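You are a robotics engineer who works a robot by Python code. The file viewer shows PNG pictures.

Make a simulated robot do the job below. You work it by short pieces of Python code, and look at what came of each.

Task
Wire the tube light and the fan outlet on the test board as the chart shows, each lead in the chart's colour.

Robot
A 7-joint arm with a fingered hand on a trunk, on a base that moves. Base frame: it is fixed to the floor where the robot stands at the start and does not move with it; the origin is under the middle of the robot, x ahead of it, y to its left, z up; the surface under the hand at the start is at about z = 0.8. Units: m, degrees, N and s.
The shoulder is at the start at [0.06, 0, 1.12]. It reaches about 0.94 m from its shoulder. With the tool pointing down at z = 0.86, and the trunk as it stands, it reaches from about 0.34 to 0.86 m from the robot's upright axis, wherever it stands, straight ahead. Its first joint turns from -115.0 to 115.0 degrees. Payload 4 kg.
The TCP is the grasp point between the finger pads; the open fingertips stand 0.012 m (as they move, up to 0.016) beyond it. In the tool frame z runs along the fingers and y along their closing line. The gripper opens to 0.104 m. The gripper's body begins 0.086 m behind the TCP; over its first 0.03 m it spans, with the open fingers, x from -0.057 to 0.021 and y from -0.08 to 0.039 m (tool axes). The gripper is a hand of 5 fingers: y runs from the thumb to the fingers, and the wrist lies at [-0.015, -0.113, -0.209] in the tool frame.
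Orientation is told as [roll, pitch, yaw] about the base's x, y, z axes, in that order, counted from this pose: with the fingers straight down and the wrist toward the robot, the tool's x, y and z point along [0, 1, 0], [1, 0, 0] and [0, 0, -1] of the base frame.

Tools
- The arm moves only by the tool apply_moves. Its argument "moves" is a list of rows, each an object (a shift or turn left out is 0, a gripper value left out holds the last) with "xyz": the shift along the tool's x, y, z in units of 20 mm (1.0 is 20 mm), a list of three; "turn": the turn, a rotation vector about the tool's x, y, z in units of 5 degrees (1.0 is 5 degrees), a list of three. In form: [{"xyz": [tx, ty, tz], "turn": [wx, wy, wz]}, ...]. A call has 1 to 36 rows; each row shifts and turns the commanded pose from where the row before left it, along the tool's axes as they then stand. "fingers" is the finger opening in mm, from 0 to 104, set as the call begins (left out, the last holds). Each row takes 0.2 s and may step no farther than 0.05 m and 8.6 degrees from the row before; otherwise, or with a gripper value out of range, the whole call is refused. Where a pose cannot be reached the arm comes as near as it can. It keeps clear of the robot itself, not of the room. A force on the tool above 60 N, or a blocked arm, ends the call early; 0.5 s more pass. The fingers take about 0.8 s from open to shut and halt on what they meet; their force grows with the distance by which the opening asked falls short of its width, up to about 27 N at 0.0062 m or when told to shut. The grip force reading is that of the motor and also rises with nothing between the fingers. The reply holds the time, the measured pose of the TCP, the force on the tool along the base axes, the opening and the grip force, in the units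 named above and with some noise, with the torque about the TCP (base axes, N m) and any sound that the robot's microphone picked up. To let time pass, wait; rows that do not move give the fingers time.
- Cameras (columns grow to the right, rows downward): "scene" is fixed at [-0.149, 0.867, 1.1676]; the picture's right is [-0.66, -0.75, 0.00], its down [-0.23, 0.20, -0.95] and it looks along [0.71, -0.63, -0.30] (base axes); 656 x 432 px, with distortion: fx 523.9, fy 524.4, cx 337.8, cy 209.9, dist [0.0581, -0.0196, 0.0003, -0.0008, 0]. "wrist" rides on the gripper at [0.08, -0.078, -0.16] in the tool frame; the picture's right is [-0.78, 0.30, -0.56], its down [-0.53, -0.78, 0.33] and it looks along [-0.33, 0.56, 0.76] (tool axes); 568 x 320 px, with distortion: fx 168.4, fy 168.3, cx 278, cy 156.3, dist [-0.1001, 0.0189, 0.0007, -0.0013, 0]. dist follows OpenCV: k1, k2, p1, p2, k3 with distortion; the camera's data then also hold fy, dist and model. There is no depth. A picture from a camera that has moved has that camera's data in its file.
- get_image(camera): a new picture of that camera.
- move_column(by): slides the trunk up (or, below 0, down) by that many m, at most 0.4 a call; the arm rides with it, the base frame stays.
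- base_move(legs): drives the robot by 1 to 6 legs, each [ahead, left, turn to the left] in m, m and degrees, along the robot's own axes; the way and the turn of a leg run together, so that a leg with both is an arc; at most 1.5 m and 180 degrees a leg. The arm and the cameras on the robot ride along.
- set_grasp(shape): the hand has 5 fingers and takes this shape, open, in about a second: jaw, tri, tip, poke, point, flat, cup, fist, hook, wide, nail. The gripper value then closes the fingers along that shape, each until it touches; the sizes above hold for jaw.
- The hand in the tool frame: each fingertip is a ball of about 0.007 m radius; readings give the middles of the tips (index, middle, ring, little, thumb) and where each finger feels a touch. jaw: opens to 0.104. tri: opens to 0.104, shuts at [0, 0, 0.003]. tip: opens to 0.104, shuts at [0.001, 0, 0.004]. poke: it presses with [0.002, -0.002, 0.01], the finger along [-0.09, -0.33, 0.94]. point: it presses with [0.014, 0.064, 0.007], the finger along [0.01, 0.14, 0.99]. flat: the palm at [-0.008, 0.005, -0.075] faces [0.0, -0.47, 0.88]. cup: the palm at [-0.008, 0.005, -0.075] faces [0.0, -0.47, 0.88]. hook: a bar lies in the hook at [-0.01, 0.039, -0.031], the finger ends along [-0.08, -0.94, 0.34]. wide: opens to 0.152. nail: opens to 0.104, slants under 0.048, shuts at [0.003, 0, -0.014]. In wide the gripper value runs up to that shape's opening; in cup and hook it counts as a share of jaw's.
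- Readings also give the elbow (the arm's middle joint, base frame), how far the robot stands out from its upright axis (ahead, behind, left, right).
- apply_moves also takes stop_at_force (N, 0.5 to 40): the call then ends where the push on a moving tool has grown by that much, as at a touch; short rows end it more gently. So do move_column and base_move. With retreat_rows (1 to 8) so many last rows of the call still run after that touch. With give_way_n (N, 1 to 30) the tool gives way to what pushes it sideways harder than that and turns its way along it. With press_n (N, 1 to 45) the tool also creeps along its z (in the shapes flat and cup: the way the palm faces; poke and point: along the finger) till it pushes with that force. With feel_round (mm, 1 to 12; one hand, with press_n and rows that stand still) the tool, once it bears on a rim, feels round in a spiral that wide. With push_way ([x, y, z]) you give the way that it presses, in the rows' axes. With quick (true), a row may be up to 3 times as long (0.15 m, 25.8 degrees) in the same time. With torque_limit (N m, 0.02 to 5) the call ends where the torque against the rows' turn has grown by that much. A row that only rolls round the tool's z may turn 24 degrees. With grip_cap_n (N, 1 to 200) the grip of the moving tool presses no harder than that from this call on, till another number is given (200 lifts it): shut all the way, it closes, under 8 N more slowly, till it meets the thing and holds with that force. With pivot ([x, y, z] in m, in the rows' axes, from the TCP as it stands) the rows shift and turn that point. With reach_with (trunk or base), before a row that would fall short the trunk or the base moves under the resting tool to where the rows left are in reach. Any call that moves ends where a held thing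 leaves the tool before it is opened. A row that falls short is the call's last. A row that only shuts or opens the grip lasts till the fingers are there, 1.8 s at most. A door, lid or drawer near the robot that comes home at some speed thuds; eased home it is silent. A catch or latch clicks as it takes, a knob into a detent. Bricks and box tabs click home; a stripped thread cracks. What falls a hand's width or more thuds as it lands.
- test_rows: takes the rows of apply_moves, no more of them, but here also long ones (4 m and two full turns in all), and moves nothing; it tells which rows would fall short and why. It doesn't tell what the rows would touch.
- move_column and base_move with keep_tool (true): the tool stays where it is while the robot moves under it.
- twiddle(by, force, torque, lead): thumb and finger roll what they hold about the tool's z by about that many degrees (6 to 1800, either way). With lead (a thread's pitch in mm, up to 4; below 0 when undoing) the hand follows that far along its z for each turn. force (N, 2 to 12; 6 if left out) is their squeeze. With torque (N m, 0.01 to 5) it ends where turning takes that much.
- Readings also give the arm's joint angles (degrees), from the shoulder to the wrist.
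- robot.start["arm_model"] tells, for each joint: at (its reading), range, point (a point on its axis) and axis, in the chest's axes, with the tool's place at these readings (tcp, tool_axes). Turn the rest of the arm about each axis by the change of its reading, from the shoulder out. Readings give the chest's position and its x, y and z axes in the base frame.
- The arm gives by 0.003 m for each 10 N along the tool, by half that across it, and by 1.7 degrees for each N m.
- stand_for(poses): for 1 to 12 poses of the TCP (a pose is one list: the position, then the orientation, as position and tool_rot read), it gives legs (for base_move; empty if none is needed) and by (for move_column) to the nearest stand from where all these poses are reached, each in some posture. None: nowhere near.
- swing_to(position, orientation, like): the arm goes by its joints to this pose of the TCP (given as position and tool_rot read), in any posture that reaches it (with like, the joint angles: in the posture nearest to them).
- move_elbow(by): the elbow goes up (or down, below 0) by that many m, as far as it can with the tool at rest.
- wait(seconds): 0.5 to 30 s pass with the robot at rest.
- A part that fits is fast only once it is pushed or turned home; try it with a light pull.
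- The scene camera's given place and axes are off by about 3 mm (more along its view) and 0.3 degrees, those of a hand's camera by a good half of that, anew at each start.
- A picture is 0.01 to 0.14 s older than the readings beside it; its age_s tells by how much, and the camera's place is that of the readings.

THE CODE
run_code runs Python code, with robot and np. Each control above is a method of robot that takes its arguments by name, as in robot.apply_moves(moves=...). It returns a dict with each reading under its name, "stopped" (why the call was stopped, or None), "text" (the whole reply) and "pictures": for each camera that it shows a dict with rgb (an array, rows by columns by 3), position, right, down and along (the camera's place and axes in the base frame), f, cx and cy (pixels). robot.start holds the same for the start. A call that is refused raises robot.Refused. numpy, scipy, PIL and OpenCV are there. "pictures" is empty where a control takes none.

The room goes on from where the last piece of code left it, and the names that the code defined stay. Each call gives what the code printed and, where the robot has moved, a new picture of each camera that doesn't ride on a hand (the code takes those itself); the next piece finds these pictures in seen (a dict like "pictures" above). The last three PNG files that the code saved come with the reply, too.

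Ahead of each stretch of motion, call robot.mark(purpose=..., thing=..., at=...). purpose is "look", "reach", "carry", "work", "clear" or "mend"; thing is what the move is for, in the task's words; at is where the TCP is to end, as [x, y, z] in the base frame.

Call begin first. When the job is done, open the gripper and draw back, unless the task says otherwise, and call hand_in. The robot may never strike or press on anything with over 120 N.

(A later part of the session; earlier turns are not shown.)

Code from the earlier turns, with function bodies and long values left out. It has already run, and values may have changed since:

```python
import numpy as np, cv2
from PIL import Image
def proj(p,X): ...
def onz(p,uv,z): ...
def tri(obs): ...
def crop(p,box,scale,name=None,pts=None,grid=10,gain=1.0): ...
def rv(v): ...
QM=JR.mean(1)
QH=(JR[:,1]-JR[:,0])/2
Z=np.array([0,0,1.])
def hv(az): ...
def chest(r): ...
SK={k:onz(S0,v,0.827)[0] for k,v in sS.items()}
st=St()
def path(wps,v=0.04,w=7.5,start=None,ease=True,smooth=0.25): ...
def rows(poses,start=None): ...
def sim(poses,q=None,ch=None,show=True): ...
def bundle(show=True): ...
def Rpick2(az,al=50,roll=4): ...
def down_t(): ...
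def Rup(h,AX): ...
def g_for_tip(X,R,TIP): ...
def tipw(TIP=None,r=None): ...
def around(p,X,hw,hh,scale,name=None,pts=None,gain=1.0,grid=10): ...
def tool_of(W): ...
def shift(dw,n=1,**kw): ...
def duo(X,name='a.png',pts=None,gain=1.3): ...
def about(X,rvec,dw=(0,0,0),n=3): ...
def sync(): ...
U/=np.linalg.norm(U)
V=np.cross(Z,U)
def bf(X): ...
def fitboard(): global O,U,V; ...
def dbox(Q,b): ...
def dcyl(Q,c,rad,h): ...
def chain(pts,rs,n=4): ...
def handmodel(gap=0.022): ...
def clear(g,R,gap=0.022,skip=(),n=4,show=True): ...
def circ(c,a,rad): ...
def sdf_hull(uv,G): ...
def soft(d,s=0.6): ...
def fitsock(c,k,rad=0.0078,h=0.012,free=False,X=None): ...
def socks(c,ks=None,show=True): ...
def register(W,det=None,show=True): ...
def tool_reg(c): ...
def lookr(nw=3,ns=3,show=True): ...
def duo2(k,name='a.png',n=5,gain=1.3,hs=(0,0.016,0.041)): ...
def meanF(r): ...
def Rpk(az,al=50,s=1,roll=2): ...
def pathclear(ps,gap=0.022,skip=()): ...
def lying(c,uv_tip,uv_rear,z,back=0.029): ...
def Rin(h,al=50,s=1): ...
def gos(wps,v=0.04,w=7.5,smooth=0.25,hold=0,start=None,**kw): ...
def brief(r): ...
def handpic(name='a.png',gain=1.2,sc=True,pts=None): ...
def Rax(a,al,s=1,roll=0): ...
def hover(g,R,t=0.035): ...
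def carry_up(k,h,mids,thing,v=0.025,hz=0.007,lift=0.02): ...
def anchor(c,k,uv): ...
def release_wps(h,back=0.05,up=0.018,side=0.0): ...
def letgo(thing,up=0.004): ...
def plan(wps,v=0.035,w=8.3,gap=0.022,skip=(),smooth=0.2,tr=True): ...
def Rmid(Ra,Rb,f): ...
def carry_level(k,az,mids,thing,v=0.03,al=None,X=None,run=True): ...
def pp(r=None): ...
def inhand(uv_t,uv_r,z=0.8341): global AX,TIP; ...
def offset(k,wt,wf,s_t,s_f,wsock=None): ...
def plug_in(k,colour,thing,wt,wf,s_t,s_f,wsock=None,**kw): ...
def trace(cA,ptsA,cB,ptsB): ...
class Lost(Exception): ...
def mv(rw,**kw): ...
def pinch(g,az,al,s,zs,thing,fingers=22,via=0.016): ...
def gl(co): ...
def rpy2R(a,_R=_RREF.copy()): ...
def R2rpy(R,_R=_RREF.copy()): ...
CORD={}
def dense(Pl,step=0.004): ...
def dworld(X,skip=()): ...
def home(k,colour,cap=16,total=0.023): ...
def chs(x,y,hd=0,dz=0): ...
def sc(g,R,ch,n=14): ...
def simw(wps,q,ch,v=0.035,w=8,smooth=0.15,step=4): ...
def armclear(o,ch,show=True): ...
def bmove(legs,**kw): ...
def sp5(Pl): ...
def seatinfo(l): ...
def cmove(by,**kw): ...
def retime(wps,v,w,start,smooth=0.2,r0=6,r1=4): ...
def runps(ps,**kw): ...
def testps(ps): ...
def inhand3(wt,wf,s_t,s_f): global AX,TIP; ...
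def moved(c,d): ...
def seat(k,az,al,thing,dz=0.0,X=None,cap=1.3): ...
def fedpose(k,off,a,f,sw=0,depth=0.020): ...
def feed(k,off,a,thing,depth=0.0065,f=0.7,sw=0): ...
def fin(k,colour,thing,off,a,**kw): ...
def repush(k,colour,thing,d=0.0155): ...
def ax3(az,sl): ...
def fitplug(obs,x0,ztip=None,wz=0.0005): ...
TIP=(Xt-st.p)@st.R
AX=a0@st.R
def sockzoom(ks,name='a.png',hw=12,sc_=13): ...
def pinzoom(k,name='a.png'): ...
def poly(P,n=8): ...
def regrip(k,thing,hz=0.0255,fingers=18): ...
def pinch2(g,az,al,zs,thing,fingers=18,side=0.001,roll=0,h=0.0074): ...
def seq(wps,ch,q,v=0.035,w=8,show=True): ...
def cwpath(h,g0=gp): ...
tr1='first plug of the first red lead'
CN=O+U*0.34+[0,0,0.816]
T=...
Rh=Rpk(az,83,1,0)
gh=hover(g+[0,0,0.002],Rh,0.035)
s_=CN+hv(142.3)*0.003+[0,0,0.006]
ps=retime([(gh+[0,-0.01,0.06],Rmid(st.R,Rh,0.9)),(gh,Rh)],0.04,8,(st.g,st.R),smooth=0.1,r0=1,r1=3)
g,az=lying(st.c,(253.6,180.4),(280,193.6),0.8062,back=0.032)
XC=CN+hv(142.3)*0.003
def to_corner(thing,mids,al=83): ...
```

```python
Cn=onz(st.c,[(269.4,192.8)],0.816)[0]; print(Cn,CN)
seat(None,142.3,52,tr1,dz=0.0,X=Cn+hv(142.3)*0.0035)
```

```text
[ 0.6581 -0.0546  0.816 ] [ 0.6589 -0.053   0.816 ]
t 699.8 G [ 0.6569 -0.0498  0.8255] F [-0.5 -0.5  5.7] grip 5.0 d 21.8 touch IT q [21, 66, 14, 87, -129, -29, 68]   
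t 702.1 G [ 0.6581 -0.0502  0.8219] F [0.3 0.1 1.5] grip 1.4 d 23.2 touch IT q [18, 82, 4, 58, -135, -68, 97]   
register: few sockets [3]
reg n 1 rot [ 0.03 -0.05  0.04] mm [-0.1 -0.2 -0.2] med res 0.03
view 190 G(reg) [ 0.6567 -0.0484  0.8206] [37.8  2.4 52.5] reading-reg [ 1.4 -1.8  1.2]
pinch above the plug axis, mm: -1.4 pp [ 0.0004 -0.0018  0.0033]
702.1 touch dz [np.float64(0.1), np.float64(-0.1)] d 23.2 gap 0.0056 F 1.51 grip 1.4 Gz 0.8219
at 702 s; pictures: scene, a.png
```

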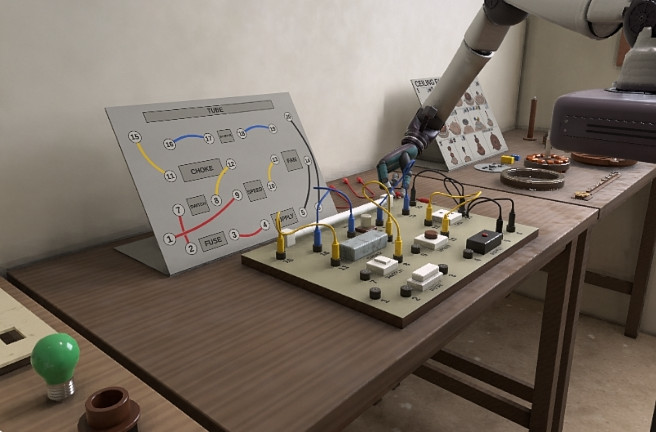

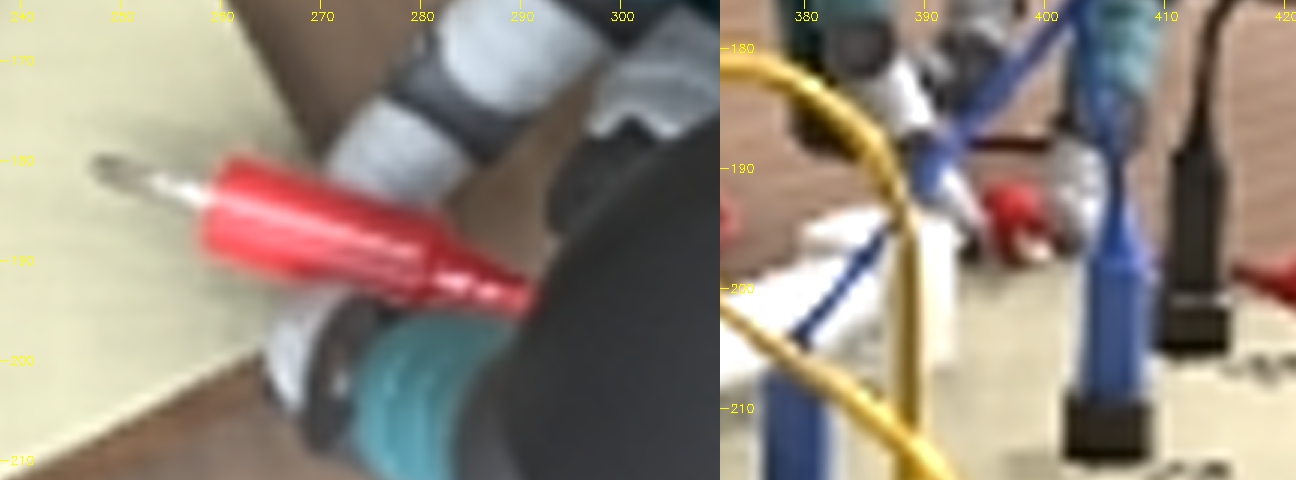

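```python
mv([{'xyz':[0,0,0]}],fingers=0,grip_cap_n=6)
inhand((247.3,180.2),(281.3,190.3),z=0.8215)
robot.mark(purpose='carry',thing=tr1+' to socket 7',at=[float(SK[7][0]),float(SK[7][1]),0.866])
ch=chs(0.088,-0.068,0,0.28)
wps=[(np.array([0.645,-0.085,1.16]),Rpk(146,60)),(np.array([0.62,-0.10,1.345]),Rpk(155,68))]
o=sim(path(wps,v=0.03,start=(st.g+[0,0,0.2],st.R)),ch=ch)
if o[:,7].max()<1 and (QH-np.abs(o[:,:7]-QM)).min()>5:
    r=cmove(0.20); seatinfo(r)
    ps=retime(wps,0.03,6,(st.g,st.R),smooth=0.15,r0=3,r1=5)
    if testps(ps):
        runps(ps); seatinfo(st.r); lookr(2,2); crop(st.c,(0,0,568,320),2,'a.png',grid=50)
```

```text
t 703.0 G [ 0.658  -0.0504  0.8215] F [ 0.5 -0.3  1.4] grip 6.3 d 20.4 touch IT q [18, 82, 4, 58, -135, -68, 97]   
TIP [0.0271 0.001  0.0232] AX [0.7906 0.0273 0.6117] len 0.042632004103789006
sim n 13 end [   3.   40.  -24.   74. -130.  -92.   88.    0.] min [   3.   40.  -24.   59. -132.  -92.   88.    0.] max [  16.   80.    1.   76. -127.  -70.   96.    0.]
t 706.1 G [ 0.6576 -0.0495  1.0214] F [ 0.1  0.6 -0.3] grip 6.0 d 22.3 touch IT q [18, 81, 5, 58, -136, -68, 97]   
[0.0932, -0.067, 1.3976] None
706.1 touch dz [np.float64(-1.1), np.float64(0.6)] d 22.3 gap 0.0047 F -0.3 grip 6.0 Gz 1.0214
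every row is in reach
t 710.9 G [ 0.6212 -0.1008  1.3456] F [ 0.  -0.6 -0.1] grip 5.8 d 21.9 touch IT q [21, 38, 4, 75, -144, -84, 96]   
710.9 touch dz [np.float64(-0.2), np.float64(-0.2)] d 21.9 gap 0.005 F -0.1 grip 5.8 Gz 1.3456
reg n 5 rot [-0.01 -0.02 -0.04] mm [ 0.   0.1 -0.1] med res 0.14
view 191 G(reg) [ 0.6196 -0.1013  1.3451] [22.2  2.1 64.7] reading-reg [1.6 0.5 0.5]
at 712 s; pictures: scene, a.png
```

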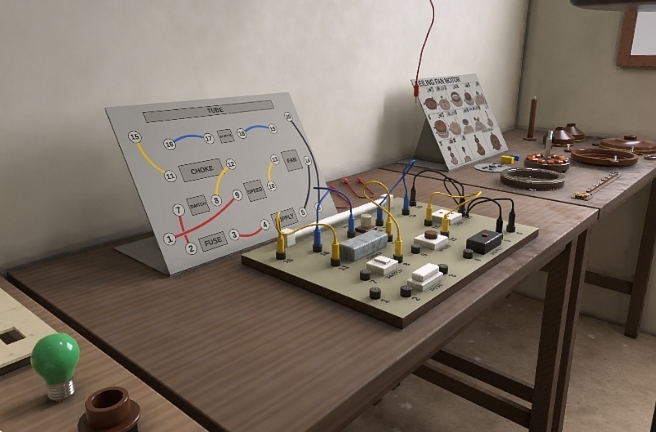

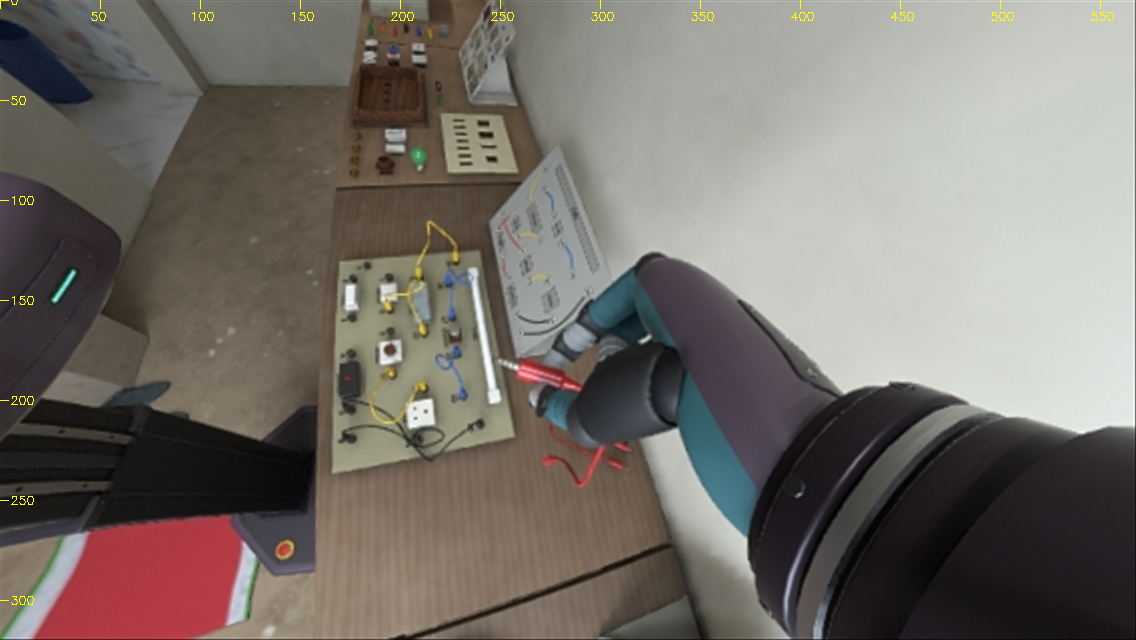

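```python
Xh,e=tri([(st.c,(273,230.3)),(st.s,(416,97))]); print(Xh,e,Xh-st.g)
if Xh[2]>0.985:
    r=bmove([[-0.148,0.348,0]]); seatinfo(r); lookr(2,2); crop(st.c,(100,60,420,320),3,'a.png',grid=20)
```

```text
[ 0.6728 -0.1236  1.0459] [array([ 0.24, -0.25]), array([0.38, 0.08])] [ 0.0532 -0.0224 -0.2992]
t 714.7 G [0.4731 0.255  1.3465] F [ 1.1  0.  -0.4] grip 6.1 d 21.5 touch IT q [21, 38, 4, 76, -144, -84, 96]   
[-0.0584, 0.2842, 0.5] [-0.0539, 0.285, 1.4007] None
714.7 touch dz [np.float64(0.2), np.float64(-0.5)] d 21.5 gap 0.0046 F -0.4 grip 6.1 Gz 1.3465
reg n 4 rot [-0.03  0.04 -0.02] mm [ 0.2  0.1 -0. ] med res 0.08
view 192 G(reg) [0.4727 0.257  1.3451] [21.9  1.8 65.2] reading-reg [ 0.5 -1.9  1.4]
at 717 s; pictures: scene, a.png
```

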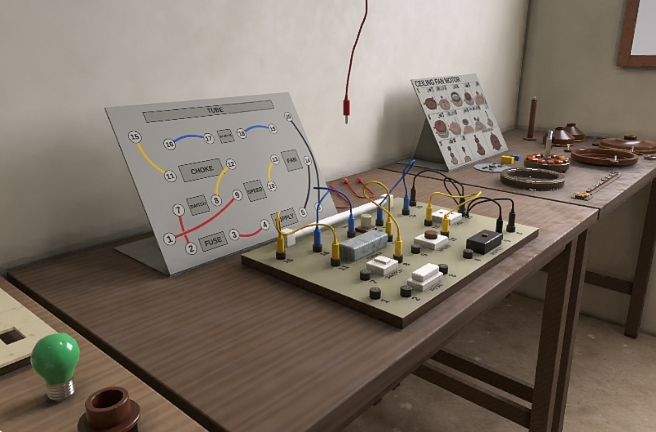

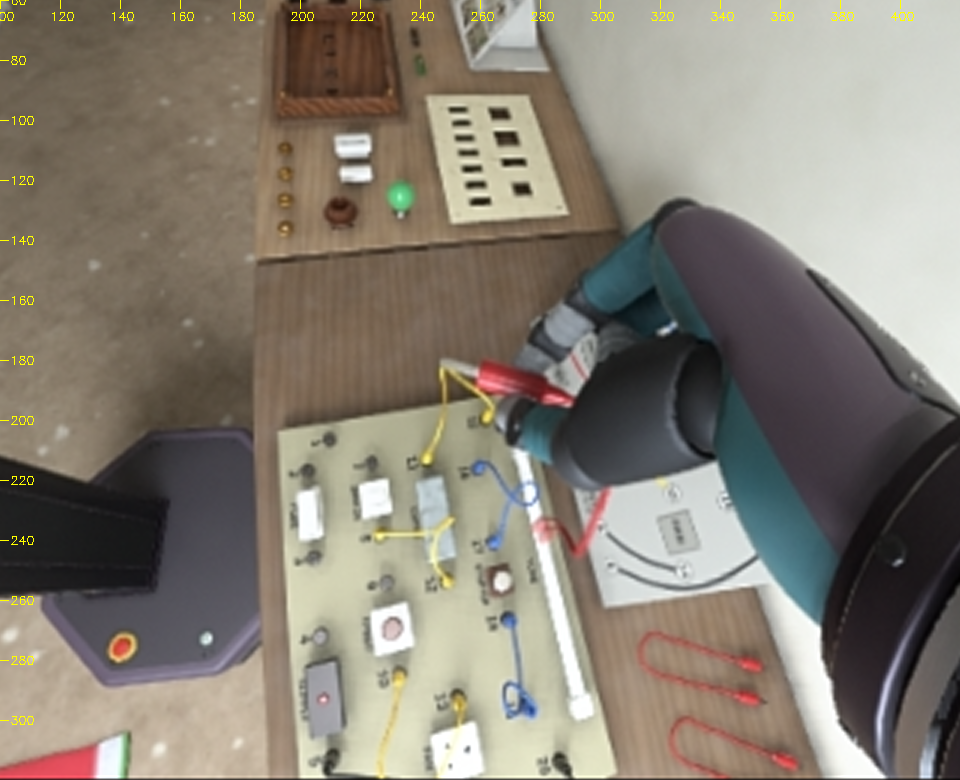

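```python
for h in (140,155,170,185):
    print(h,clear(SK[7]+[0,0,0.012],Rup(h,AX),0.012,skip=('s7',),show=False)[:3])
Ri=Rup(168,AX); gi=g_for_tip(SK[7]+[0,0,0.007],Ri,TIP)
wA=[(np.array([0.41,0.45,1.33]),Rpk(157,66)),(np.array([0.368,0.59,1.25]),Rpk(158,62)),(np.array([0.367,0.60,1.135]),Rpk(158,58))]
psA=retime(wA,0.028,6,(st.g,st.R),smooth=0.25,r0=5,r1=6); o=sim(psA); print((QH-np.abs(o[:,:7]-QM)).min())
wB=[(np.array([0.385,0.59,1.06]),Rpk(158,58)),(np.array([0.395,0.53,0.99]),Rpk(162,66))]
psB=retime(wB,0.014,6,psA[-1],smooth=0.2,r0=2,r1=2); o=sim(psB,o[-1,:7]); pathclear(psB,0.012)
wC=[(np.array([0.385,0.42,0.935]),Rmid(wB[-1][1],Ri,0.6)),(gi+[0,0.004,0.018],Ri),(gi,Ri)]
psC=retime(wC,0.02,7,psB[-1],smooth=0.15,r0=2,r1=3); o=sim(psC,o[-1,:7]); pathclear(psC,0.012,skip=('s7',)); armclear(o,chest(st.r))
allp=psA+psB+psC; print(robot.test_rows(moves=rows(allp[1::2]+[allp[-1]],start=(st.g,st.R)))['text'].split('\n')[0],len(allp))
```

```text
140 [(8.1, 'tips', 'switch'), (17.7, 'thumb', 'switch'), (22.6, 'index', 'board')]
155 [(6.0, 'tips', 'switch'), (12.8, 'thumb', 'switch'), (22.6, 'index', 'board')]
170 [(4.6, 'tips', 'switch'), (9.6, 'thumb', 'switch'), (22.6, 'index', 'board')]
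185 [(4.1, 'tips', 'switch'), (8.7, 'thumb', 'switch'), (22.6, 'index', 'board')]
sim n 24 end [ -28.   54.  -10.   94. -106.  -56.   88.    0.] min [ -29.   28.  -16.   76. -142.  -85.   88.    0.] max [  18.   54.   -1.   99. -106.  -56.  100.    0.]
22.368539500483877
sim n 15 end [-23.  73. -13.  86. -99. -54.  67.   0.] min [ -28.   55.  -13.   86. -106.  -57.   67.    0.] max [-23.  73. -10.  94. -99. -54.  88.   0.]
path clearance [(132.3, 'curl', 'y1511', 14), (135.2, 'curl', 'y1511', 13), (143.9, 'curl', 'y1511', 12)]
sim n 16 end [-18. 105. -16. 103. -15. -90. -57.   0.] min [-24.  70. -16.  87. -97. -90. -57.   0.] max [-18. 105. -10. 113. -14. -41.  64.   0.]
path clearance [(28.2, 'tips', 'switch', 15), (31.2, 'tips', 'switch', 14), (40.2, 'tips', 'switch', 13)]
arm clearance [(151, 'fuse', 15), (154, 'fuse', 14), (162, 'fuse', 13)] elbow end [0.327 0.393 1.312]
every row is in reach 55
at 717 s; pictures: scene
```

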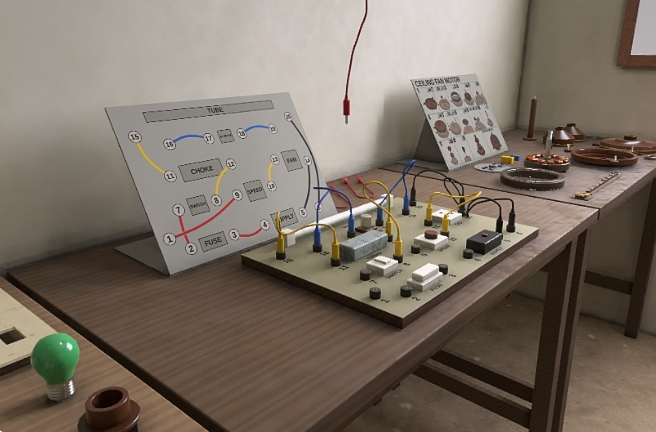

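```python
runps(psA+psB); seatinfo(st.r); lookr(2,3)
crop(st.s,(150,60,450,360),3.2,'a.png',grid=20,gain=1.1)
```

```text
t 725.4 G [0.3934 0.5462 1.0107] F [-0.1  0.1  0.4] grip 5.8 d 21.7 touch IT q [-2, 72, 17, 86, -131, -37, 84]   
t 726.9 G [0.3966 0.5297 0.99  ] F [ 0.  -1.2 -0.4] grip 6.2 d 20.8 touch IT q [-1, 74, 16, 85, -132, -36, 80]   
726.9 touch dz [np.float64(0.2), np.float64(0.0)] d 20.8 gap 0.0047 F -0.4 grip 6.2 Gz 0.99
register: few sockets []
view 193 G(reg) [0.3968 0.5313 0.9903] [24.4  2.  71.8] reading-reg [-0.1 -1.6 -0.3]
at 730 s; pictures: scene, a.png
```

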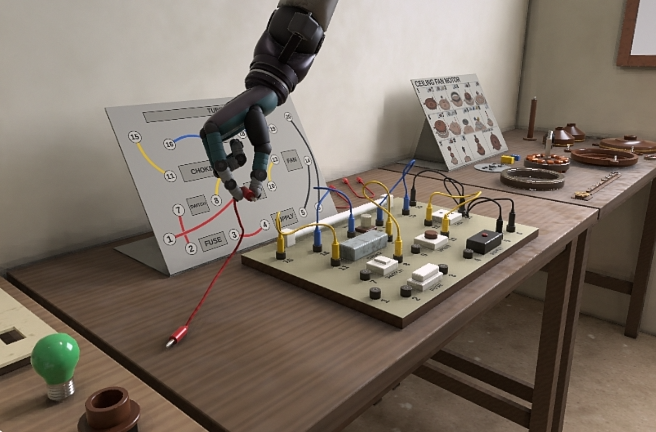

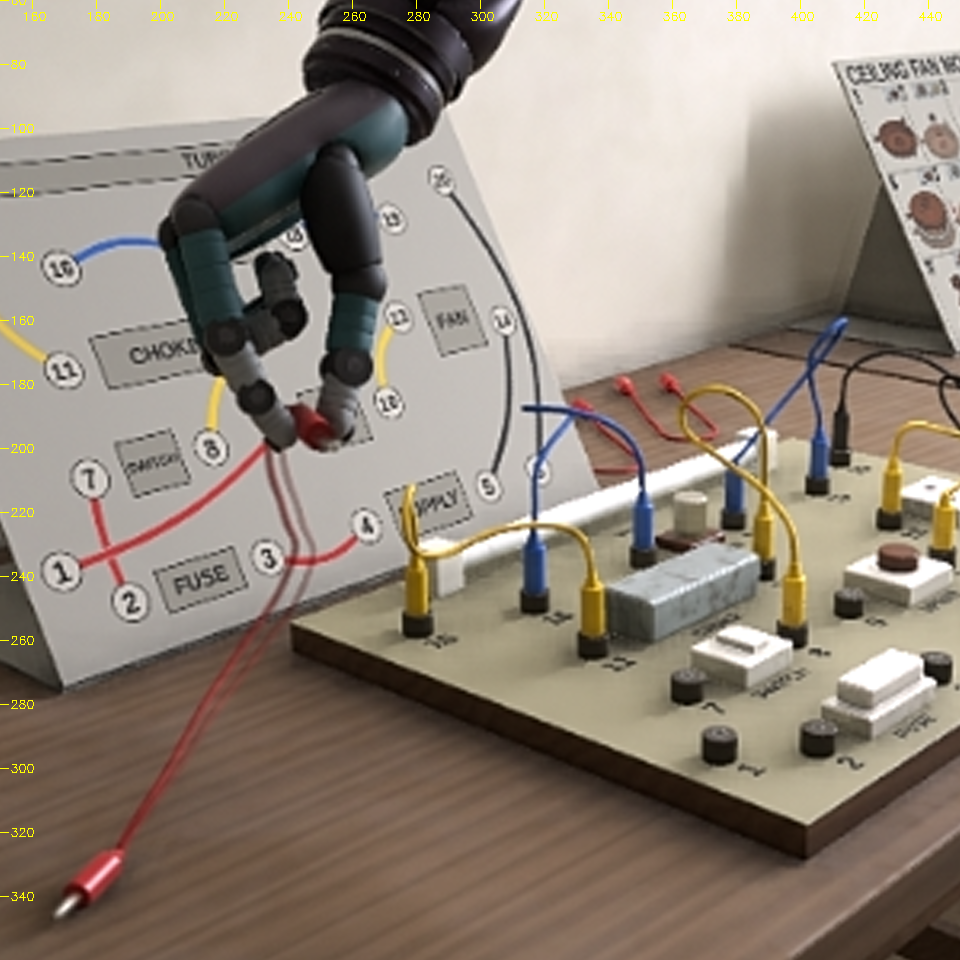

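```python
print(lying(st.s,(167,346),(185,328),0.8055))
psC=retime(wC,0.02,7,(st.g,st.R),smooth=0.15,r0=2,r1=3)
if testps(psC):
    runps(psC); duo2(7,hs=(0,0.007,0.023,0.048),gain=1.2); pinzoom(7,'b.png'); print(proj(st.c,st.p+st.R@TIP))
```

```text
az 124.9 len 44.3 pinch [0.44   0.6114 0.8055]
(array([0.44  , 0.6114, 0.8055]), np.float64(124.90133674852174))
every row is in reach
t 738.8 G [0.383  0.328  0.8701] F [-0.6 -0.2 -0.3] grip 6.4 d 20.7 touch IT q [-6, 102, -10, 103, -24, -87, -68]   
reg n 2 rot [0.02 0.   0.01] mm [ 0.3 -1.4 -2.6] med res 0.18
view 194 G(reg) [0.382  0.3285 0.8675] [-52.6   1.5  78.1] reading-reg [ 1.  -0.5  2.6]
[[247.9183 180.3861]]
at 740 s; pictures: scene, a.png, b.png
```

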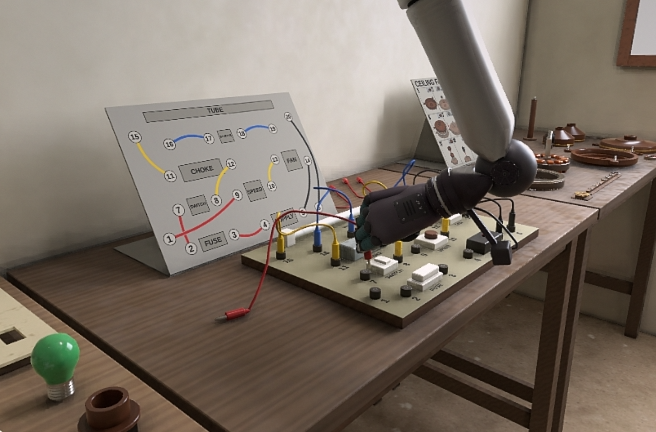

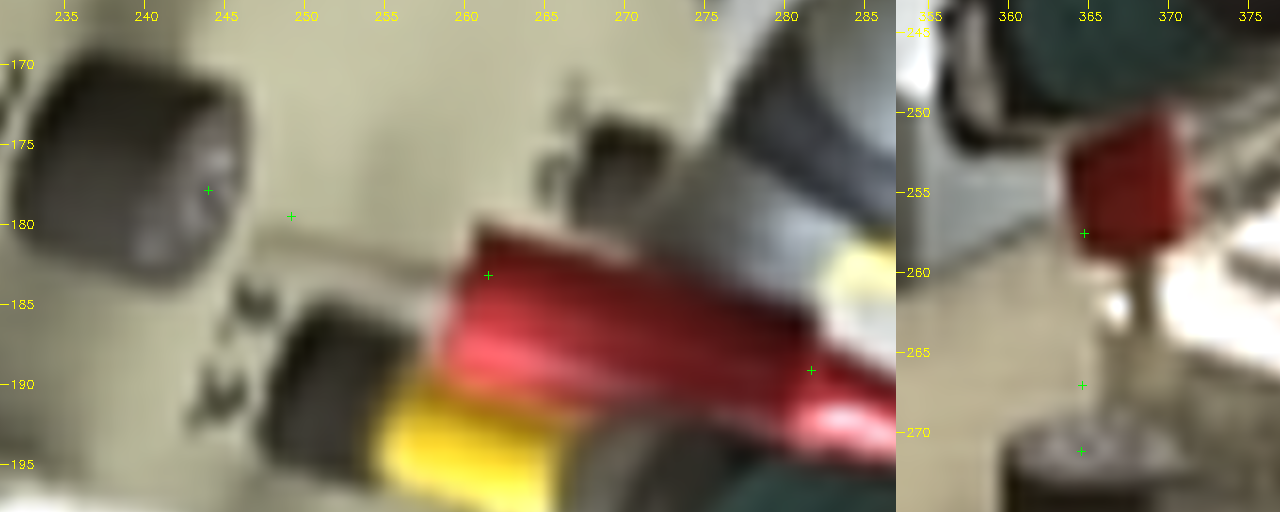

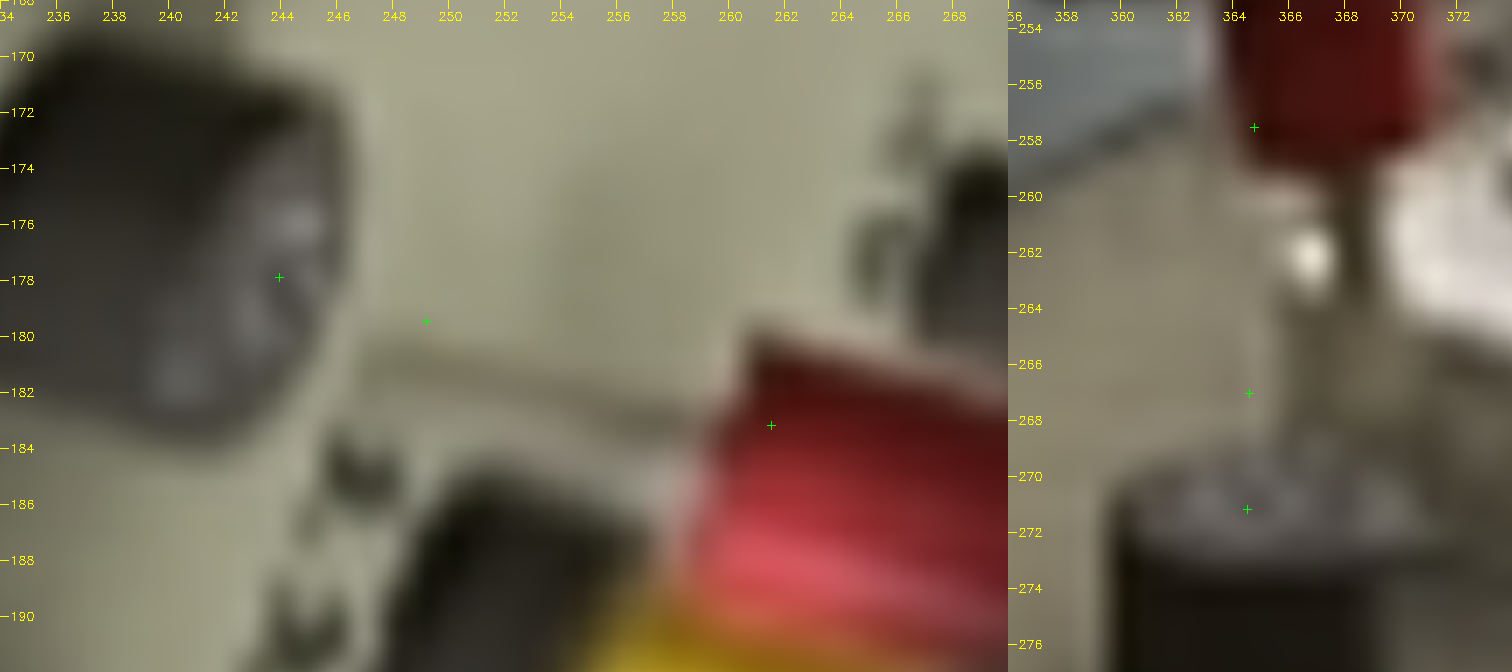

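```python
off,a=offset(7,(247,181.5),(260.2,184.8),(368.1,268.3),(367.5,258.7),wsock=(243.7,177.9))
c_=anchor(st.c,7,(243.7,177.9))
t_,a_=fitplug([(c_,(247,181.5),0),(c_,(260.2,184.8),0.016),(c_,(281,189.6),0.041),(st.s,(368.1,268.3),0),(st.s,(367.5,258.7),0.016),(st.s,(366.9,251),0.029)],[0.38,0.325,0.833,200,85]); print(np.round((t_-SK[7])*1000,1),np.round(np.degrees(-a_[:2]),1))
print('prior',np.round((st.p+st.R@TIP-SK[7])*1000,1),pp())
clear(*fedpose(7,off,a,0.7),gap=0.012,skip=('s7',))
```

```text
tip mm [-4.  -3.6  6.2] [array([-0.67, -0.43]), array([-0.07, -0.6 ])] lean [2.3 3.4] len 16.3
tip [0.3785 0.3262 0.8347] az 232.0 slope 85.4 sd [ 0.5  0.3  0.2 14.3  1.1] res [-0.4 -0.3 -0.6 -0.5 -0.4 -0.2 -0.  -0.8 -0.  -0.7  0.  -0.8]
[-4.1 -3.6  6.6] [2.8 3.6]
prior [-1.4 -1.8  6.4] [ 0.     -0.0008  0.0039]
[(5.6, 'tips', 'switch'), (9.8, 'thumb', 'switch'), (22.6, 'thumb', 'fuse'), (24.7, 'index', 'board')]
at 740 s; pictures: none, as the robot has not moved
```

```python
off=np.array([-0.0038,-0.0034,0.0060])
fin(7,'red',tr1,off,a,f=0.7)
```

```text
t 741.9 G [0.3879 0.3304 0.8593] F [1.7 0.4 6.2] grip 6.1 d 21.4 touch IT q [-5, 105, -10, 99, -25, -89, -67]   
register: few sockets [1]
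reg n 1 rot [ 0.05 -0.06  0.  ] mm [-1.2 -2.3 -0.2] med res 0.2
view 195 G(reg) [0.3874 0.3315 0.8567] [-54.   -1.3  78.1] reading-reg [ 0.5 -1.2  2.6]
{19: 'blue', 18: 'blue', 13: 'yellow', 10: 'yellow', 14: 'black', 5: 'black', 6: 'black', 16: 'blue', 17: 'blue', 8: 'yellow', 12: 'yellow', 15: 'yellow', 11: 'yellow', 20: 'black'}
at 742 s; pictures: scene, a.png
```

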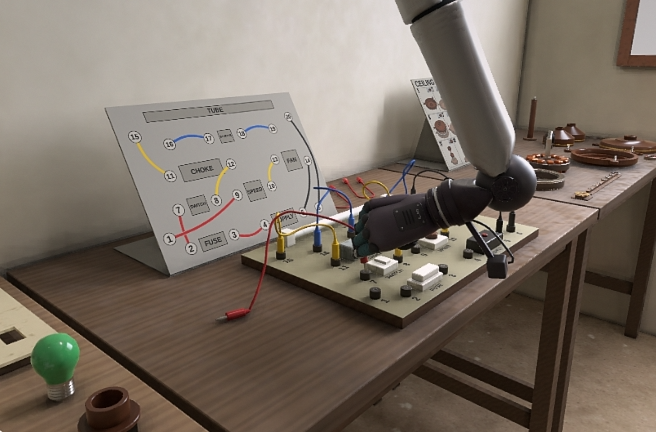

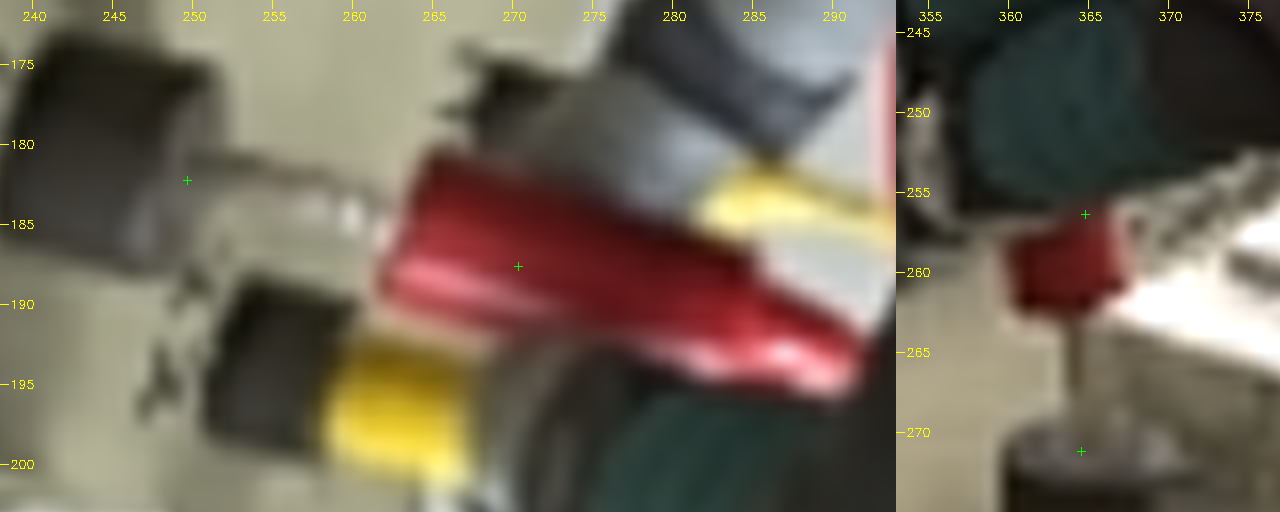

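```python
lookr(8,8)
X=SK[7]; L=[X]
a1=around(st.c,X+[0,0,0.004],12,11,40,pts=L,gain=1.9,grid=2); b1=around(st.s,X+[0,0,0.004],9,11,40,pts=L,gain=1.9,grid=2)
Image.fromarray(np.hstack([a1,b1])).save('a.png'); print(proj(st.c,X),proj(st.s,X),st.c['position'])
```

```text
register: few sockets [1]
reg n 1 rot [ 0.05 -0.06  0.  ] mm [-1.2 -2.3 -0.2] med res 0.2
view 196 G(reg) [0.3874 0.3315 0.8567] [-54.   -1.3  78.1] reading-reg [ 0.5 -1.2  2.6]
[[249.6945 182.2361]] [[364.5397 271.1729]] [0.1968 0.2909 0.8852]
at 742 s; pictures: a.png
```

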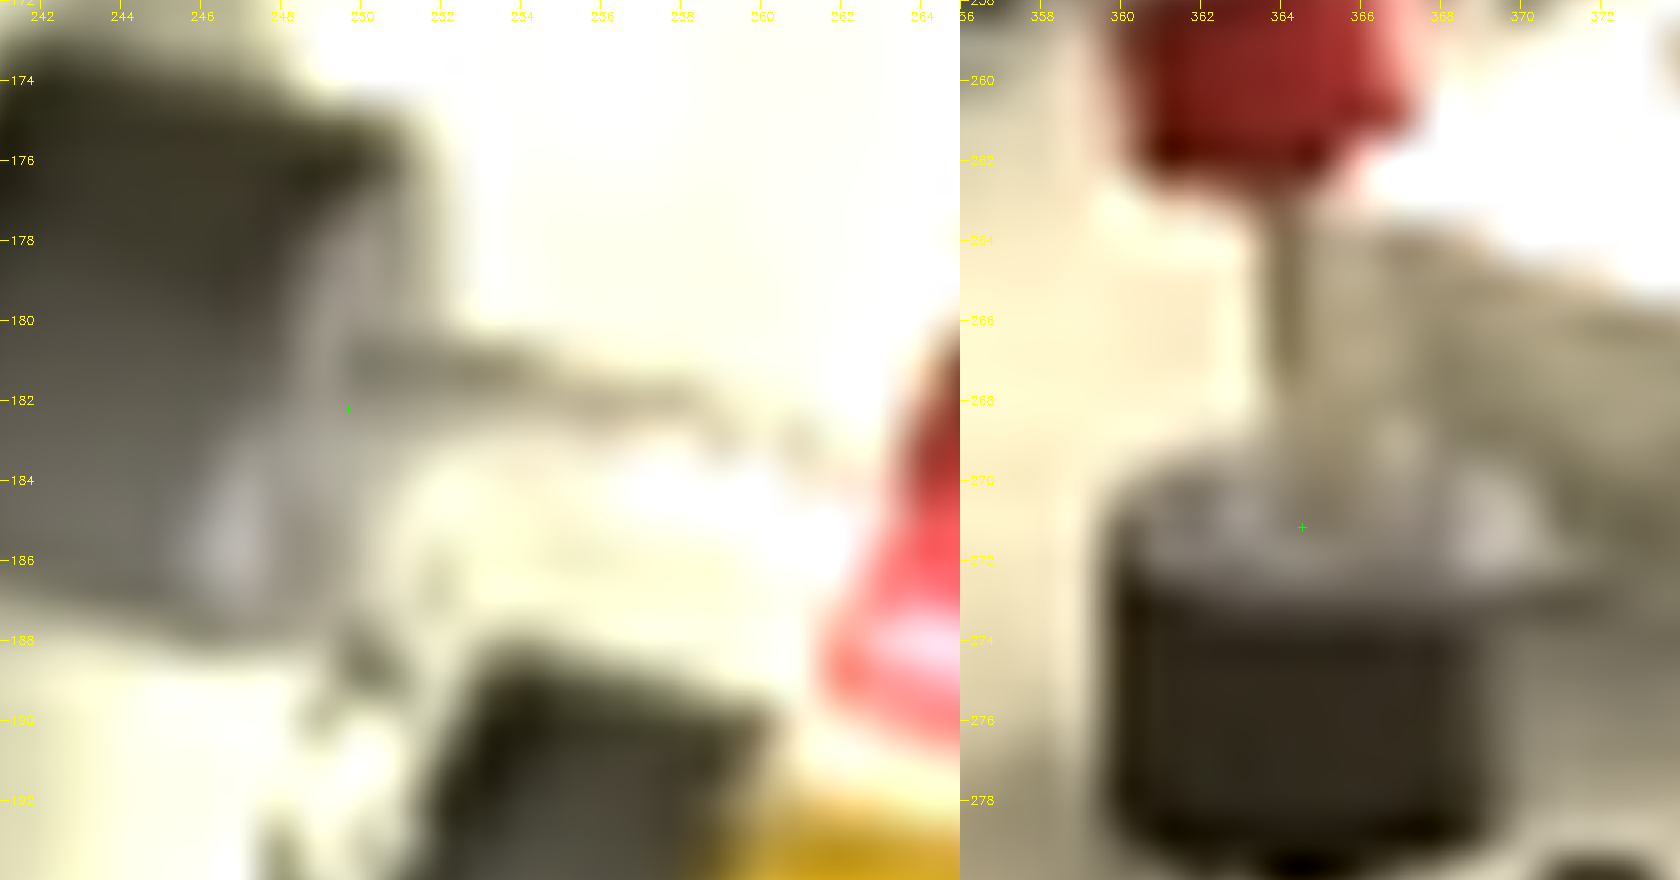

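```python
c_=anchor(st.c,7,(249.5,181.7))
t_,a_=fitplug([(c_,(250.3,182.3),0),(c_,(263.7,185.6),0.016),(c_,(284.5,190.3),0.041),(st.s,(364.9,271.0),0),(st.s,(363.7,262.1),0.016),(st.s,(363.0,257),0.025)],[0.383,0.33,0.828,200,85]); print(np.round((t_-SK[7])*1000,1),np.round(np.degrees(-a_[:2]),1))
print(pp(),st.r['fingertips'][0],st.r['fingertips'][4]); print('G-SK',st.g-SK[7],'expected lean',np.round(np.degrees(-(st.R@AX)[:2]),1))
```

```text
tip [0.3826 0.3294 0.8285] az 205.3 slope 83.1 sd [0.6 0.3 0.2 6.9 1.7] res [-0.6 -0.2 -0.6 -0.4 -0.  -0.2 -0.2 -0.1  0.  -0.8  0.2 -1.1]
[-0.  -0.4  0.3] [6.2 2.9]
[-0.0006  0.0002  0.0039] [0.0011, 0.0106, 0.0043] [-0.0024, -0.0108, 0.0034]
G-SK [0.0048 0.0017 0.0286] expected lean [-2.3 -2.4]
at 742 s; pictures: none, as the robot has not moved
```

```python
robot.mark(purpose='work',thing=tr1+' into socket 7',at=[float(SK[7][0]),float(SK[7][1]),0.845])
Xt=SK[7].copy(); rvv=np.cross(-a_,Z)*0.9; g1=st.g.copy()
ps=[(Xt+rv(rvv*u)@(g1-Xt)+[0,0.0003*u,0.0008*u],rv(rvv*u)@st.R) for u in (0.33,0.67,1.0)]
clear(ps[-1][0]-[0,0,0.02],ps[-1][1],0.012,skip=('s7',))
r=mv(rows(ps,start=(st.g,st.R))+[{'xyz':[0,0,0]}]*2); st.g,st.R=ps[-1]
duo2(7,hs=(0,0.016,0.041),gain=1.4)
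```

```text
[(3.6, 'thumb', 'switch'), (3.8, 'tips', 'switch'), (12.6, 'thumb', 'fuse'), (20.8, 'thumb', 'board')]
t 743.1 G [0.3846 0.3299 0.8596] F [1.3 0.3 5.2] grip 6.3 d 21.6 touch IT q [-3, 109, -10, 96, -26, -96, -69]   
register: few sockets []
view 197 G(reg) [0.3856 0.3314 0.8584] [-58.7  -5.   78.3] reading-reg [-1.  -1.5  1.3]
at 743 s; pictures: scene, a.png
```

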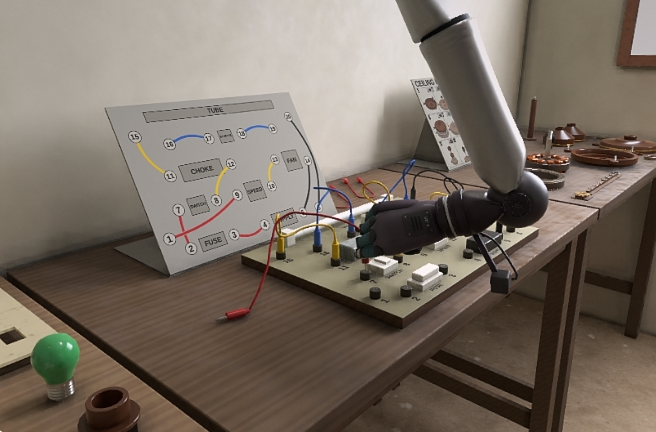

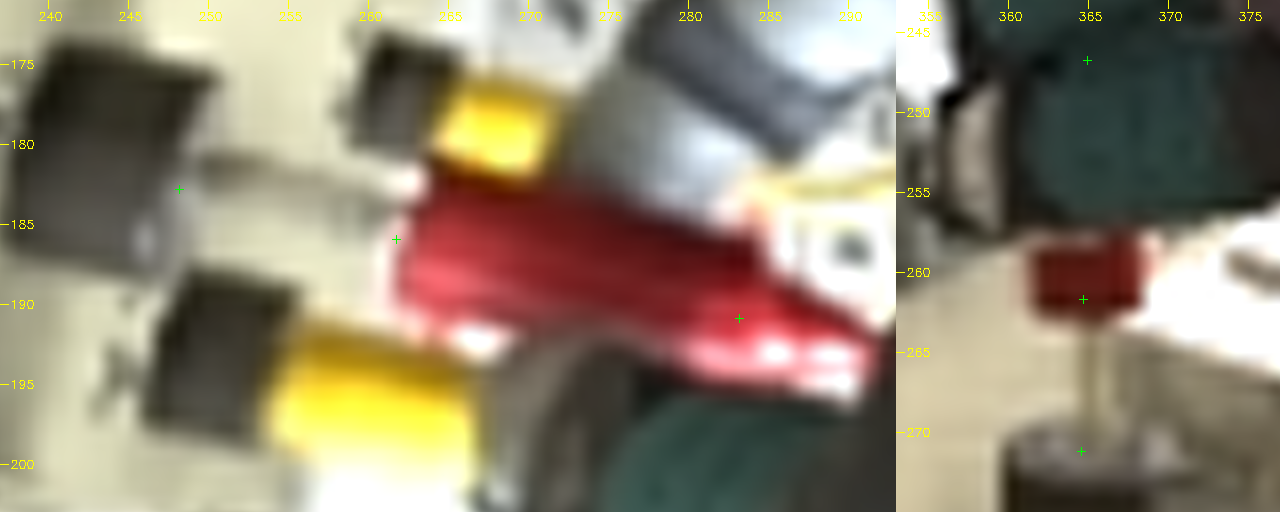

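```python
mv(shift([0,0,0.005],1)+shift([0.001,0.0004,0.0005],1)+[{'xyz':[0,0,0]}]); lookr(8,8)
X=SK[7]; L=[X,X+[0,0,0.018]]
a1=around(st.c,X+[0,0,0.008],13,11,36,pts=L,gain=1.2,grid=2); b1=around(st.s,X+[0,0,0.008],9,11,36,pts=L,gain=1.5,grid=2)
Image.fromarray(np.hstack([a1,b1])).save('a.png'); print(proj(st.c,X),proj(st.s,X))
```

```text
t 744.0 G [0.3841 0.3304 0.8637] F [ 0.3  0.2 -0.6] grip 5.8 d 20.4 touch IT q [-4, 109, -10, 97, -26, -96, -69]   
register: few sockets [1]
reg n 1 rot [ 0.06 -0.05  0.  ] mm [-0.9 -1.3 -0.2] med res 0.2
view 198 G(reg) [0.385  0.3313 0.861 ] [-58.4  -4.8  78.4] reading-reg [-0.9 -0.9  2.8]
[[246.1868 182.2504]] [[364.5397 271.1729]]
at 747 s; pictures: scene, a.png
```

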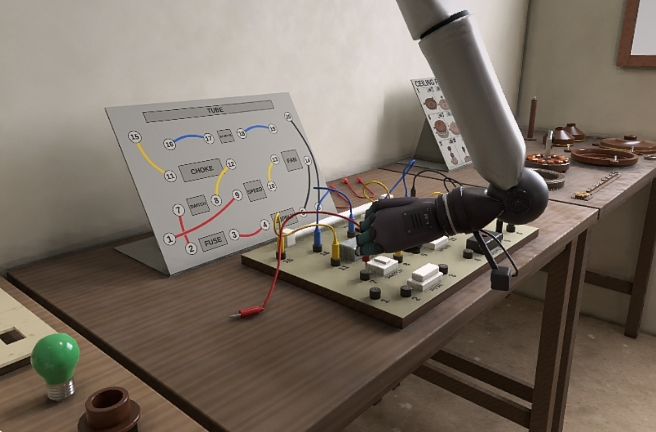

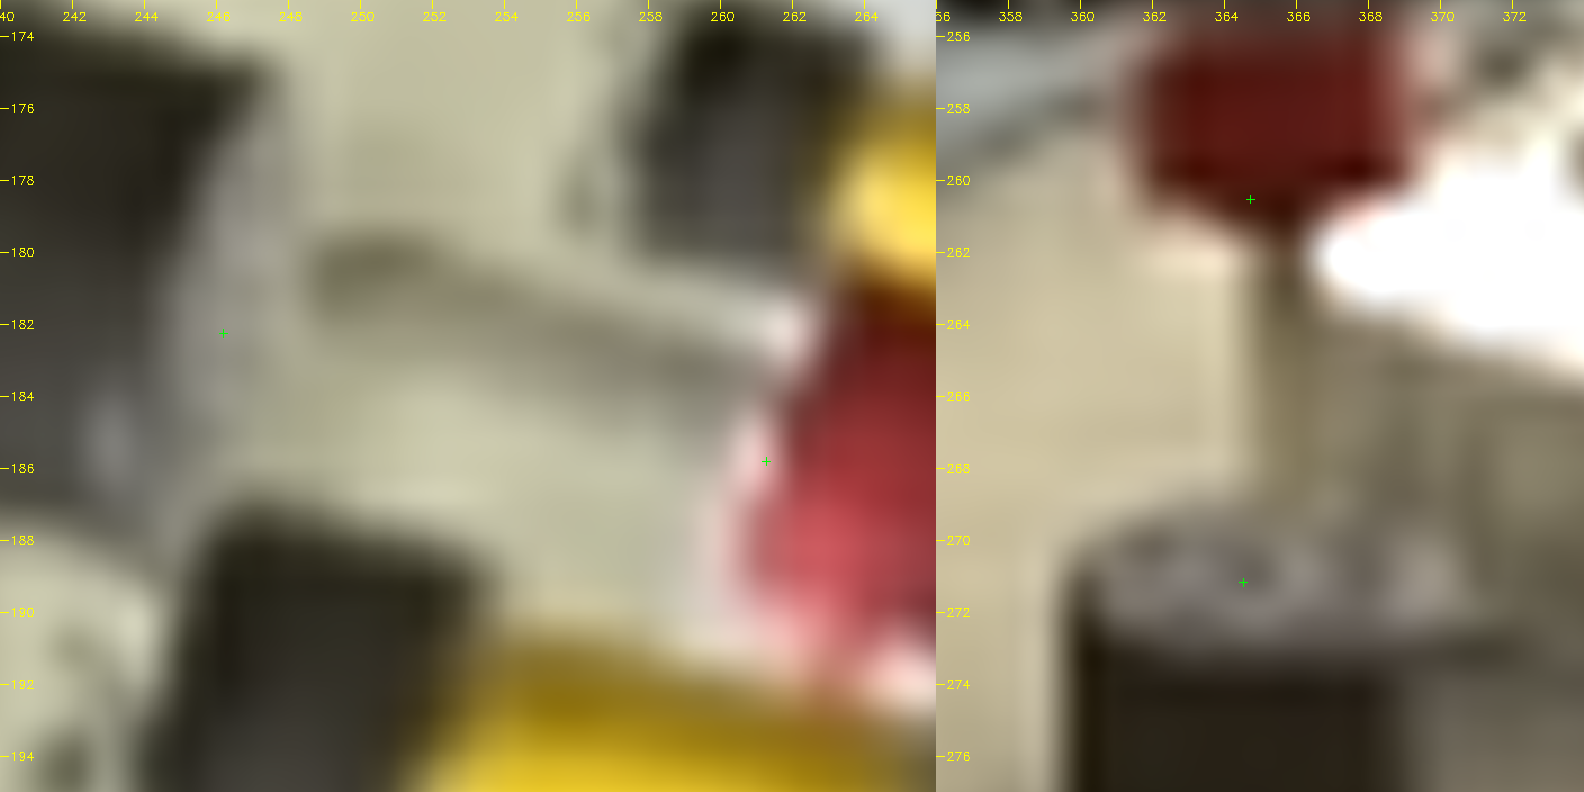

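```python
r=feed(7,np.array([-0.0023,-0.0008,0.0030]),np.array([0,0,1.0]),tr1,f=0); F=meanF(r)
duo2(7,hs=(0,0.010,0.035),gain=1.3)
```

```text
t 749.1 G [0.3864 0.3306 0.8552] F [0.8 0.7 3.4] grip 5.5 d 18.9 touch IT q [-3, 110, -9, 95, -26, -95, -68]   
register: few sockets []
view 199 G(reg) [0.3877 0.3302 0.8532] [-58.6  -4.9  78.3] reading-reg [-1.3  0.4  2. ]
at 749 s; pictures: scene, a.png
```

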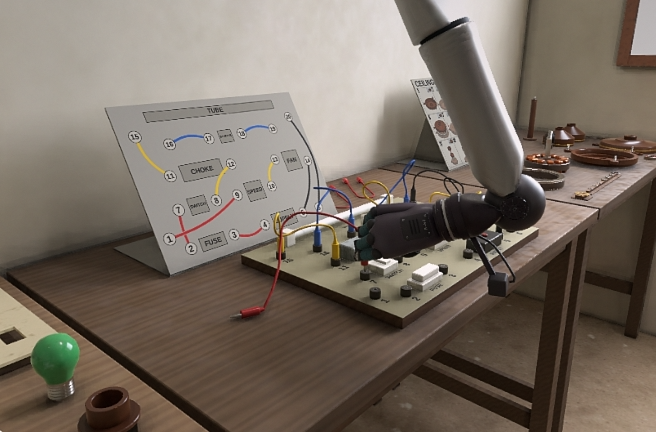

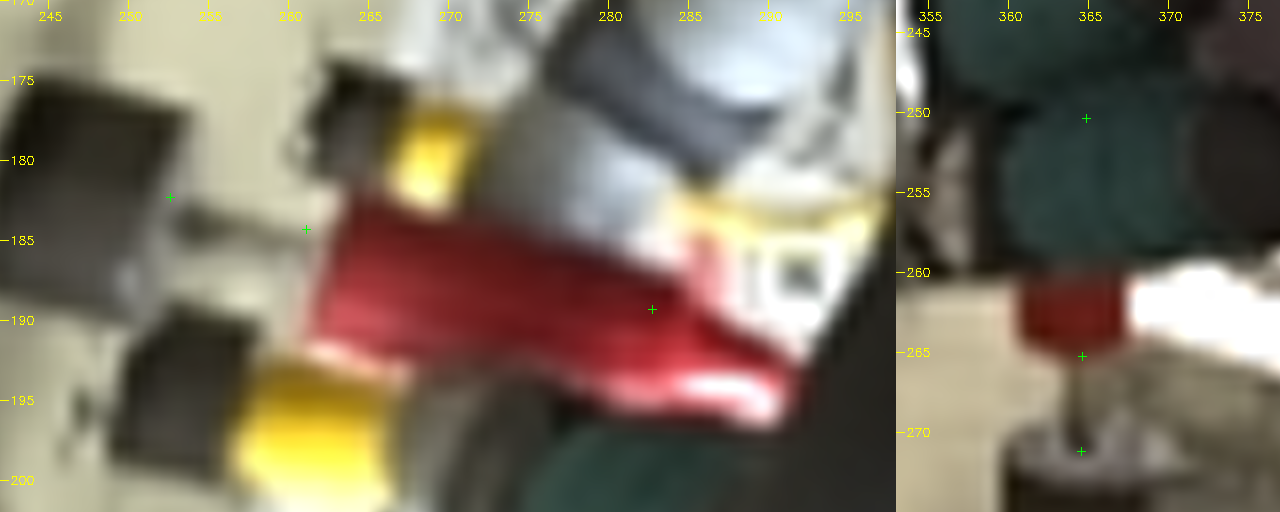

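```python
clear(st.g-[0,0,0.016],st.R,0.010,skip=('s7',))
r=home(7,'red',total=0.0225); duo2(7,hs=(0,0.025),gain=1.3); print(st.plugged)
```

```text
[(3.3, 'thumb', 'switch'), (3.9, 'tips', 'switch'), (14.5, 'thumb', 'fuse'), (20.4, 'thumb', 'board')]
t 749.8 G [0.3865 0.3307 0.8551] F [0.5 0.9 3.6] grip 16.0 d 19.1 touch IT q [-3, 110, -9, 95, -26, -95, -68]   
t 752.0 G [0.3864 0.3317 0.8413] F [-1.2 -1.  13.9] grip 15.4 d 19.1 touch IT q [-3, 112, -9, 92, -26, -95, -68] heard: snap  
register: few sockets []
view 200 G(reg) [0.3864 0.3311 0.8393] [-58.8  -4.9  78.3] reading-reg [-0.   0.6  2.1]
{19: 'blue', 18: 'blue', 13: 'yellow', 10: 'yellow', 14: 'black', 5: 'black', 6: 'black', 16: 'blue', 17: 'blue', 8: 'yellow', 12: 'yellow', 15: 'yellow', 11: 'yellow', 20: 'black', 7: 'red'}
at 752 s; pictures: scene, a.png
```

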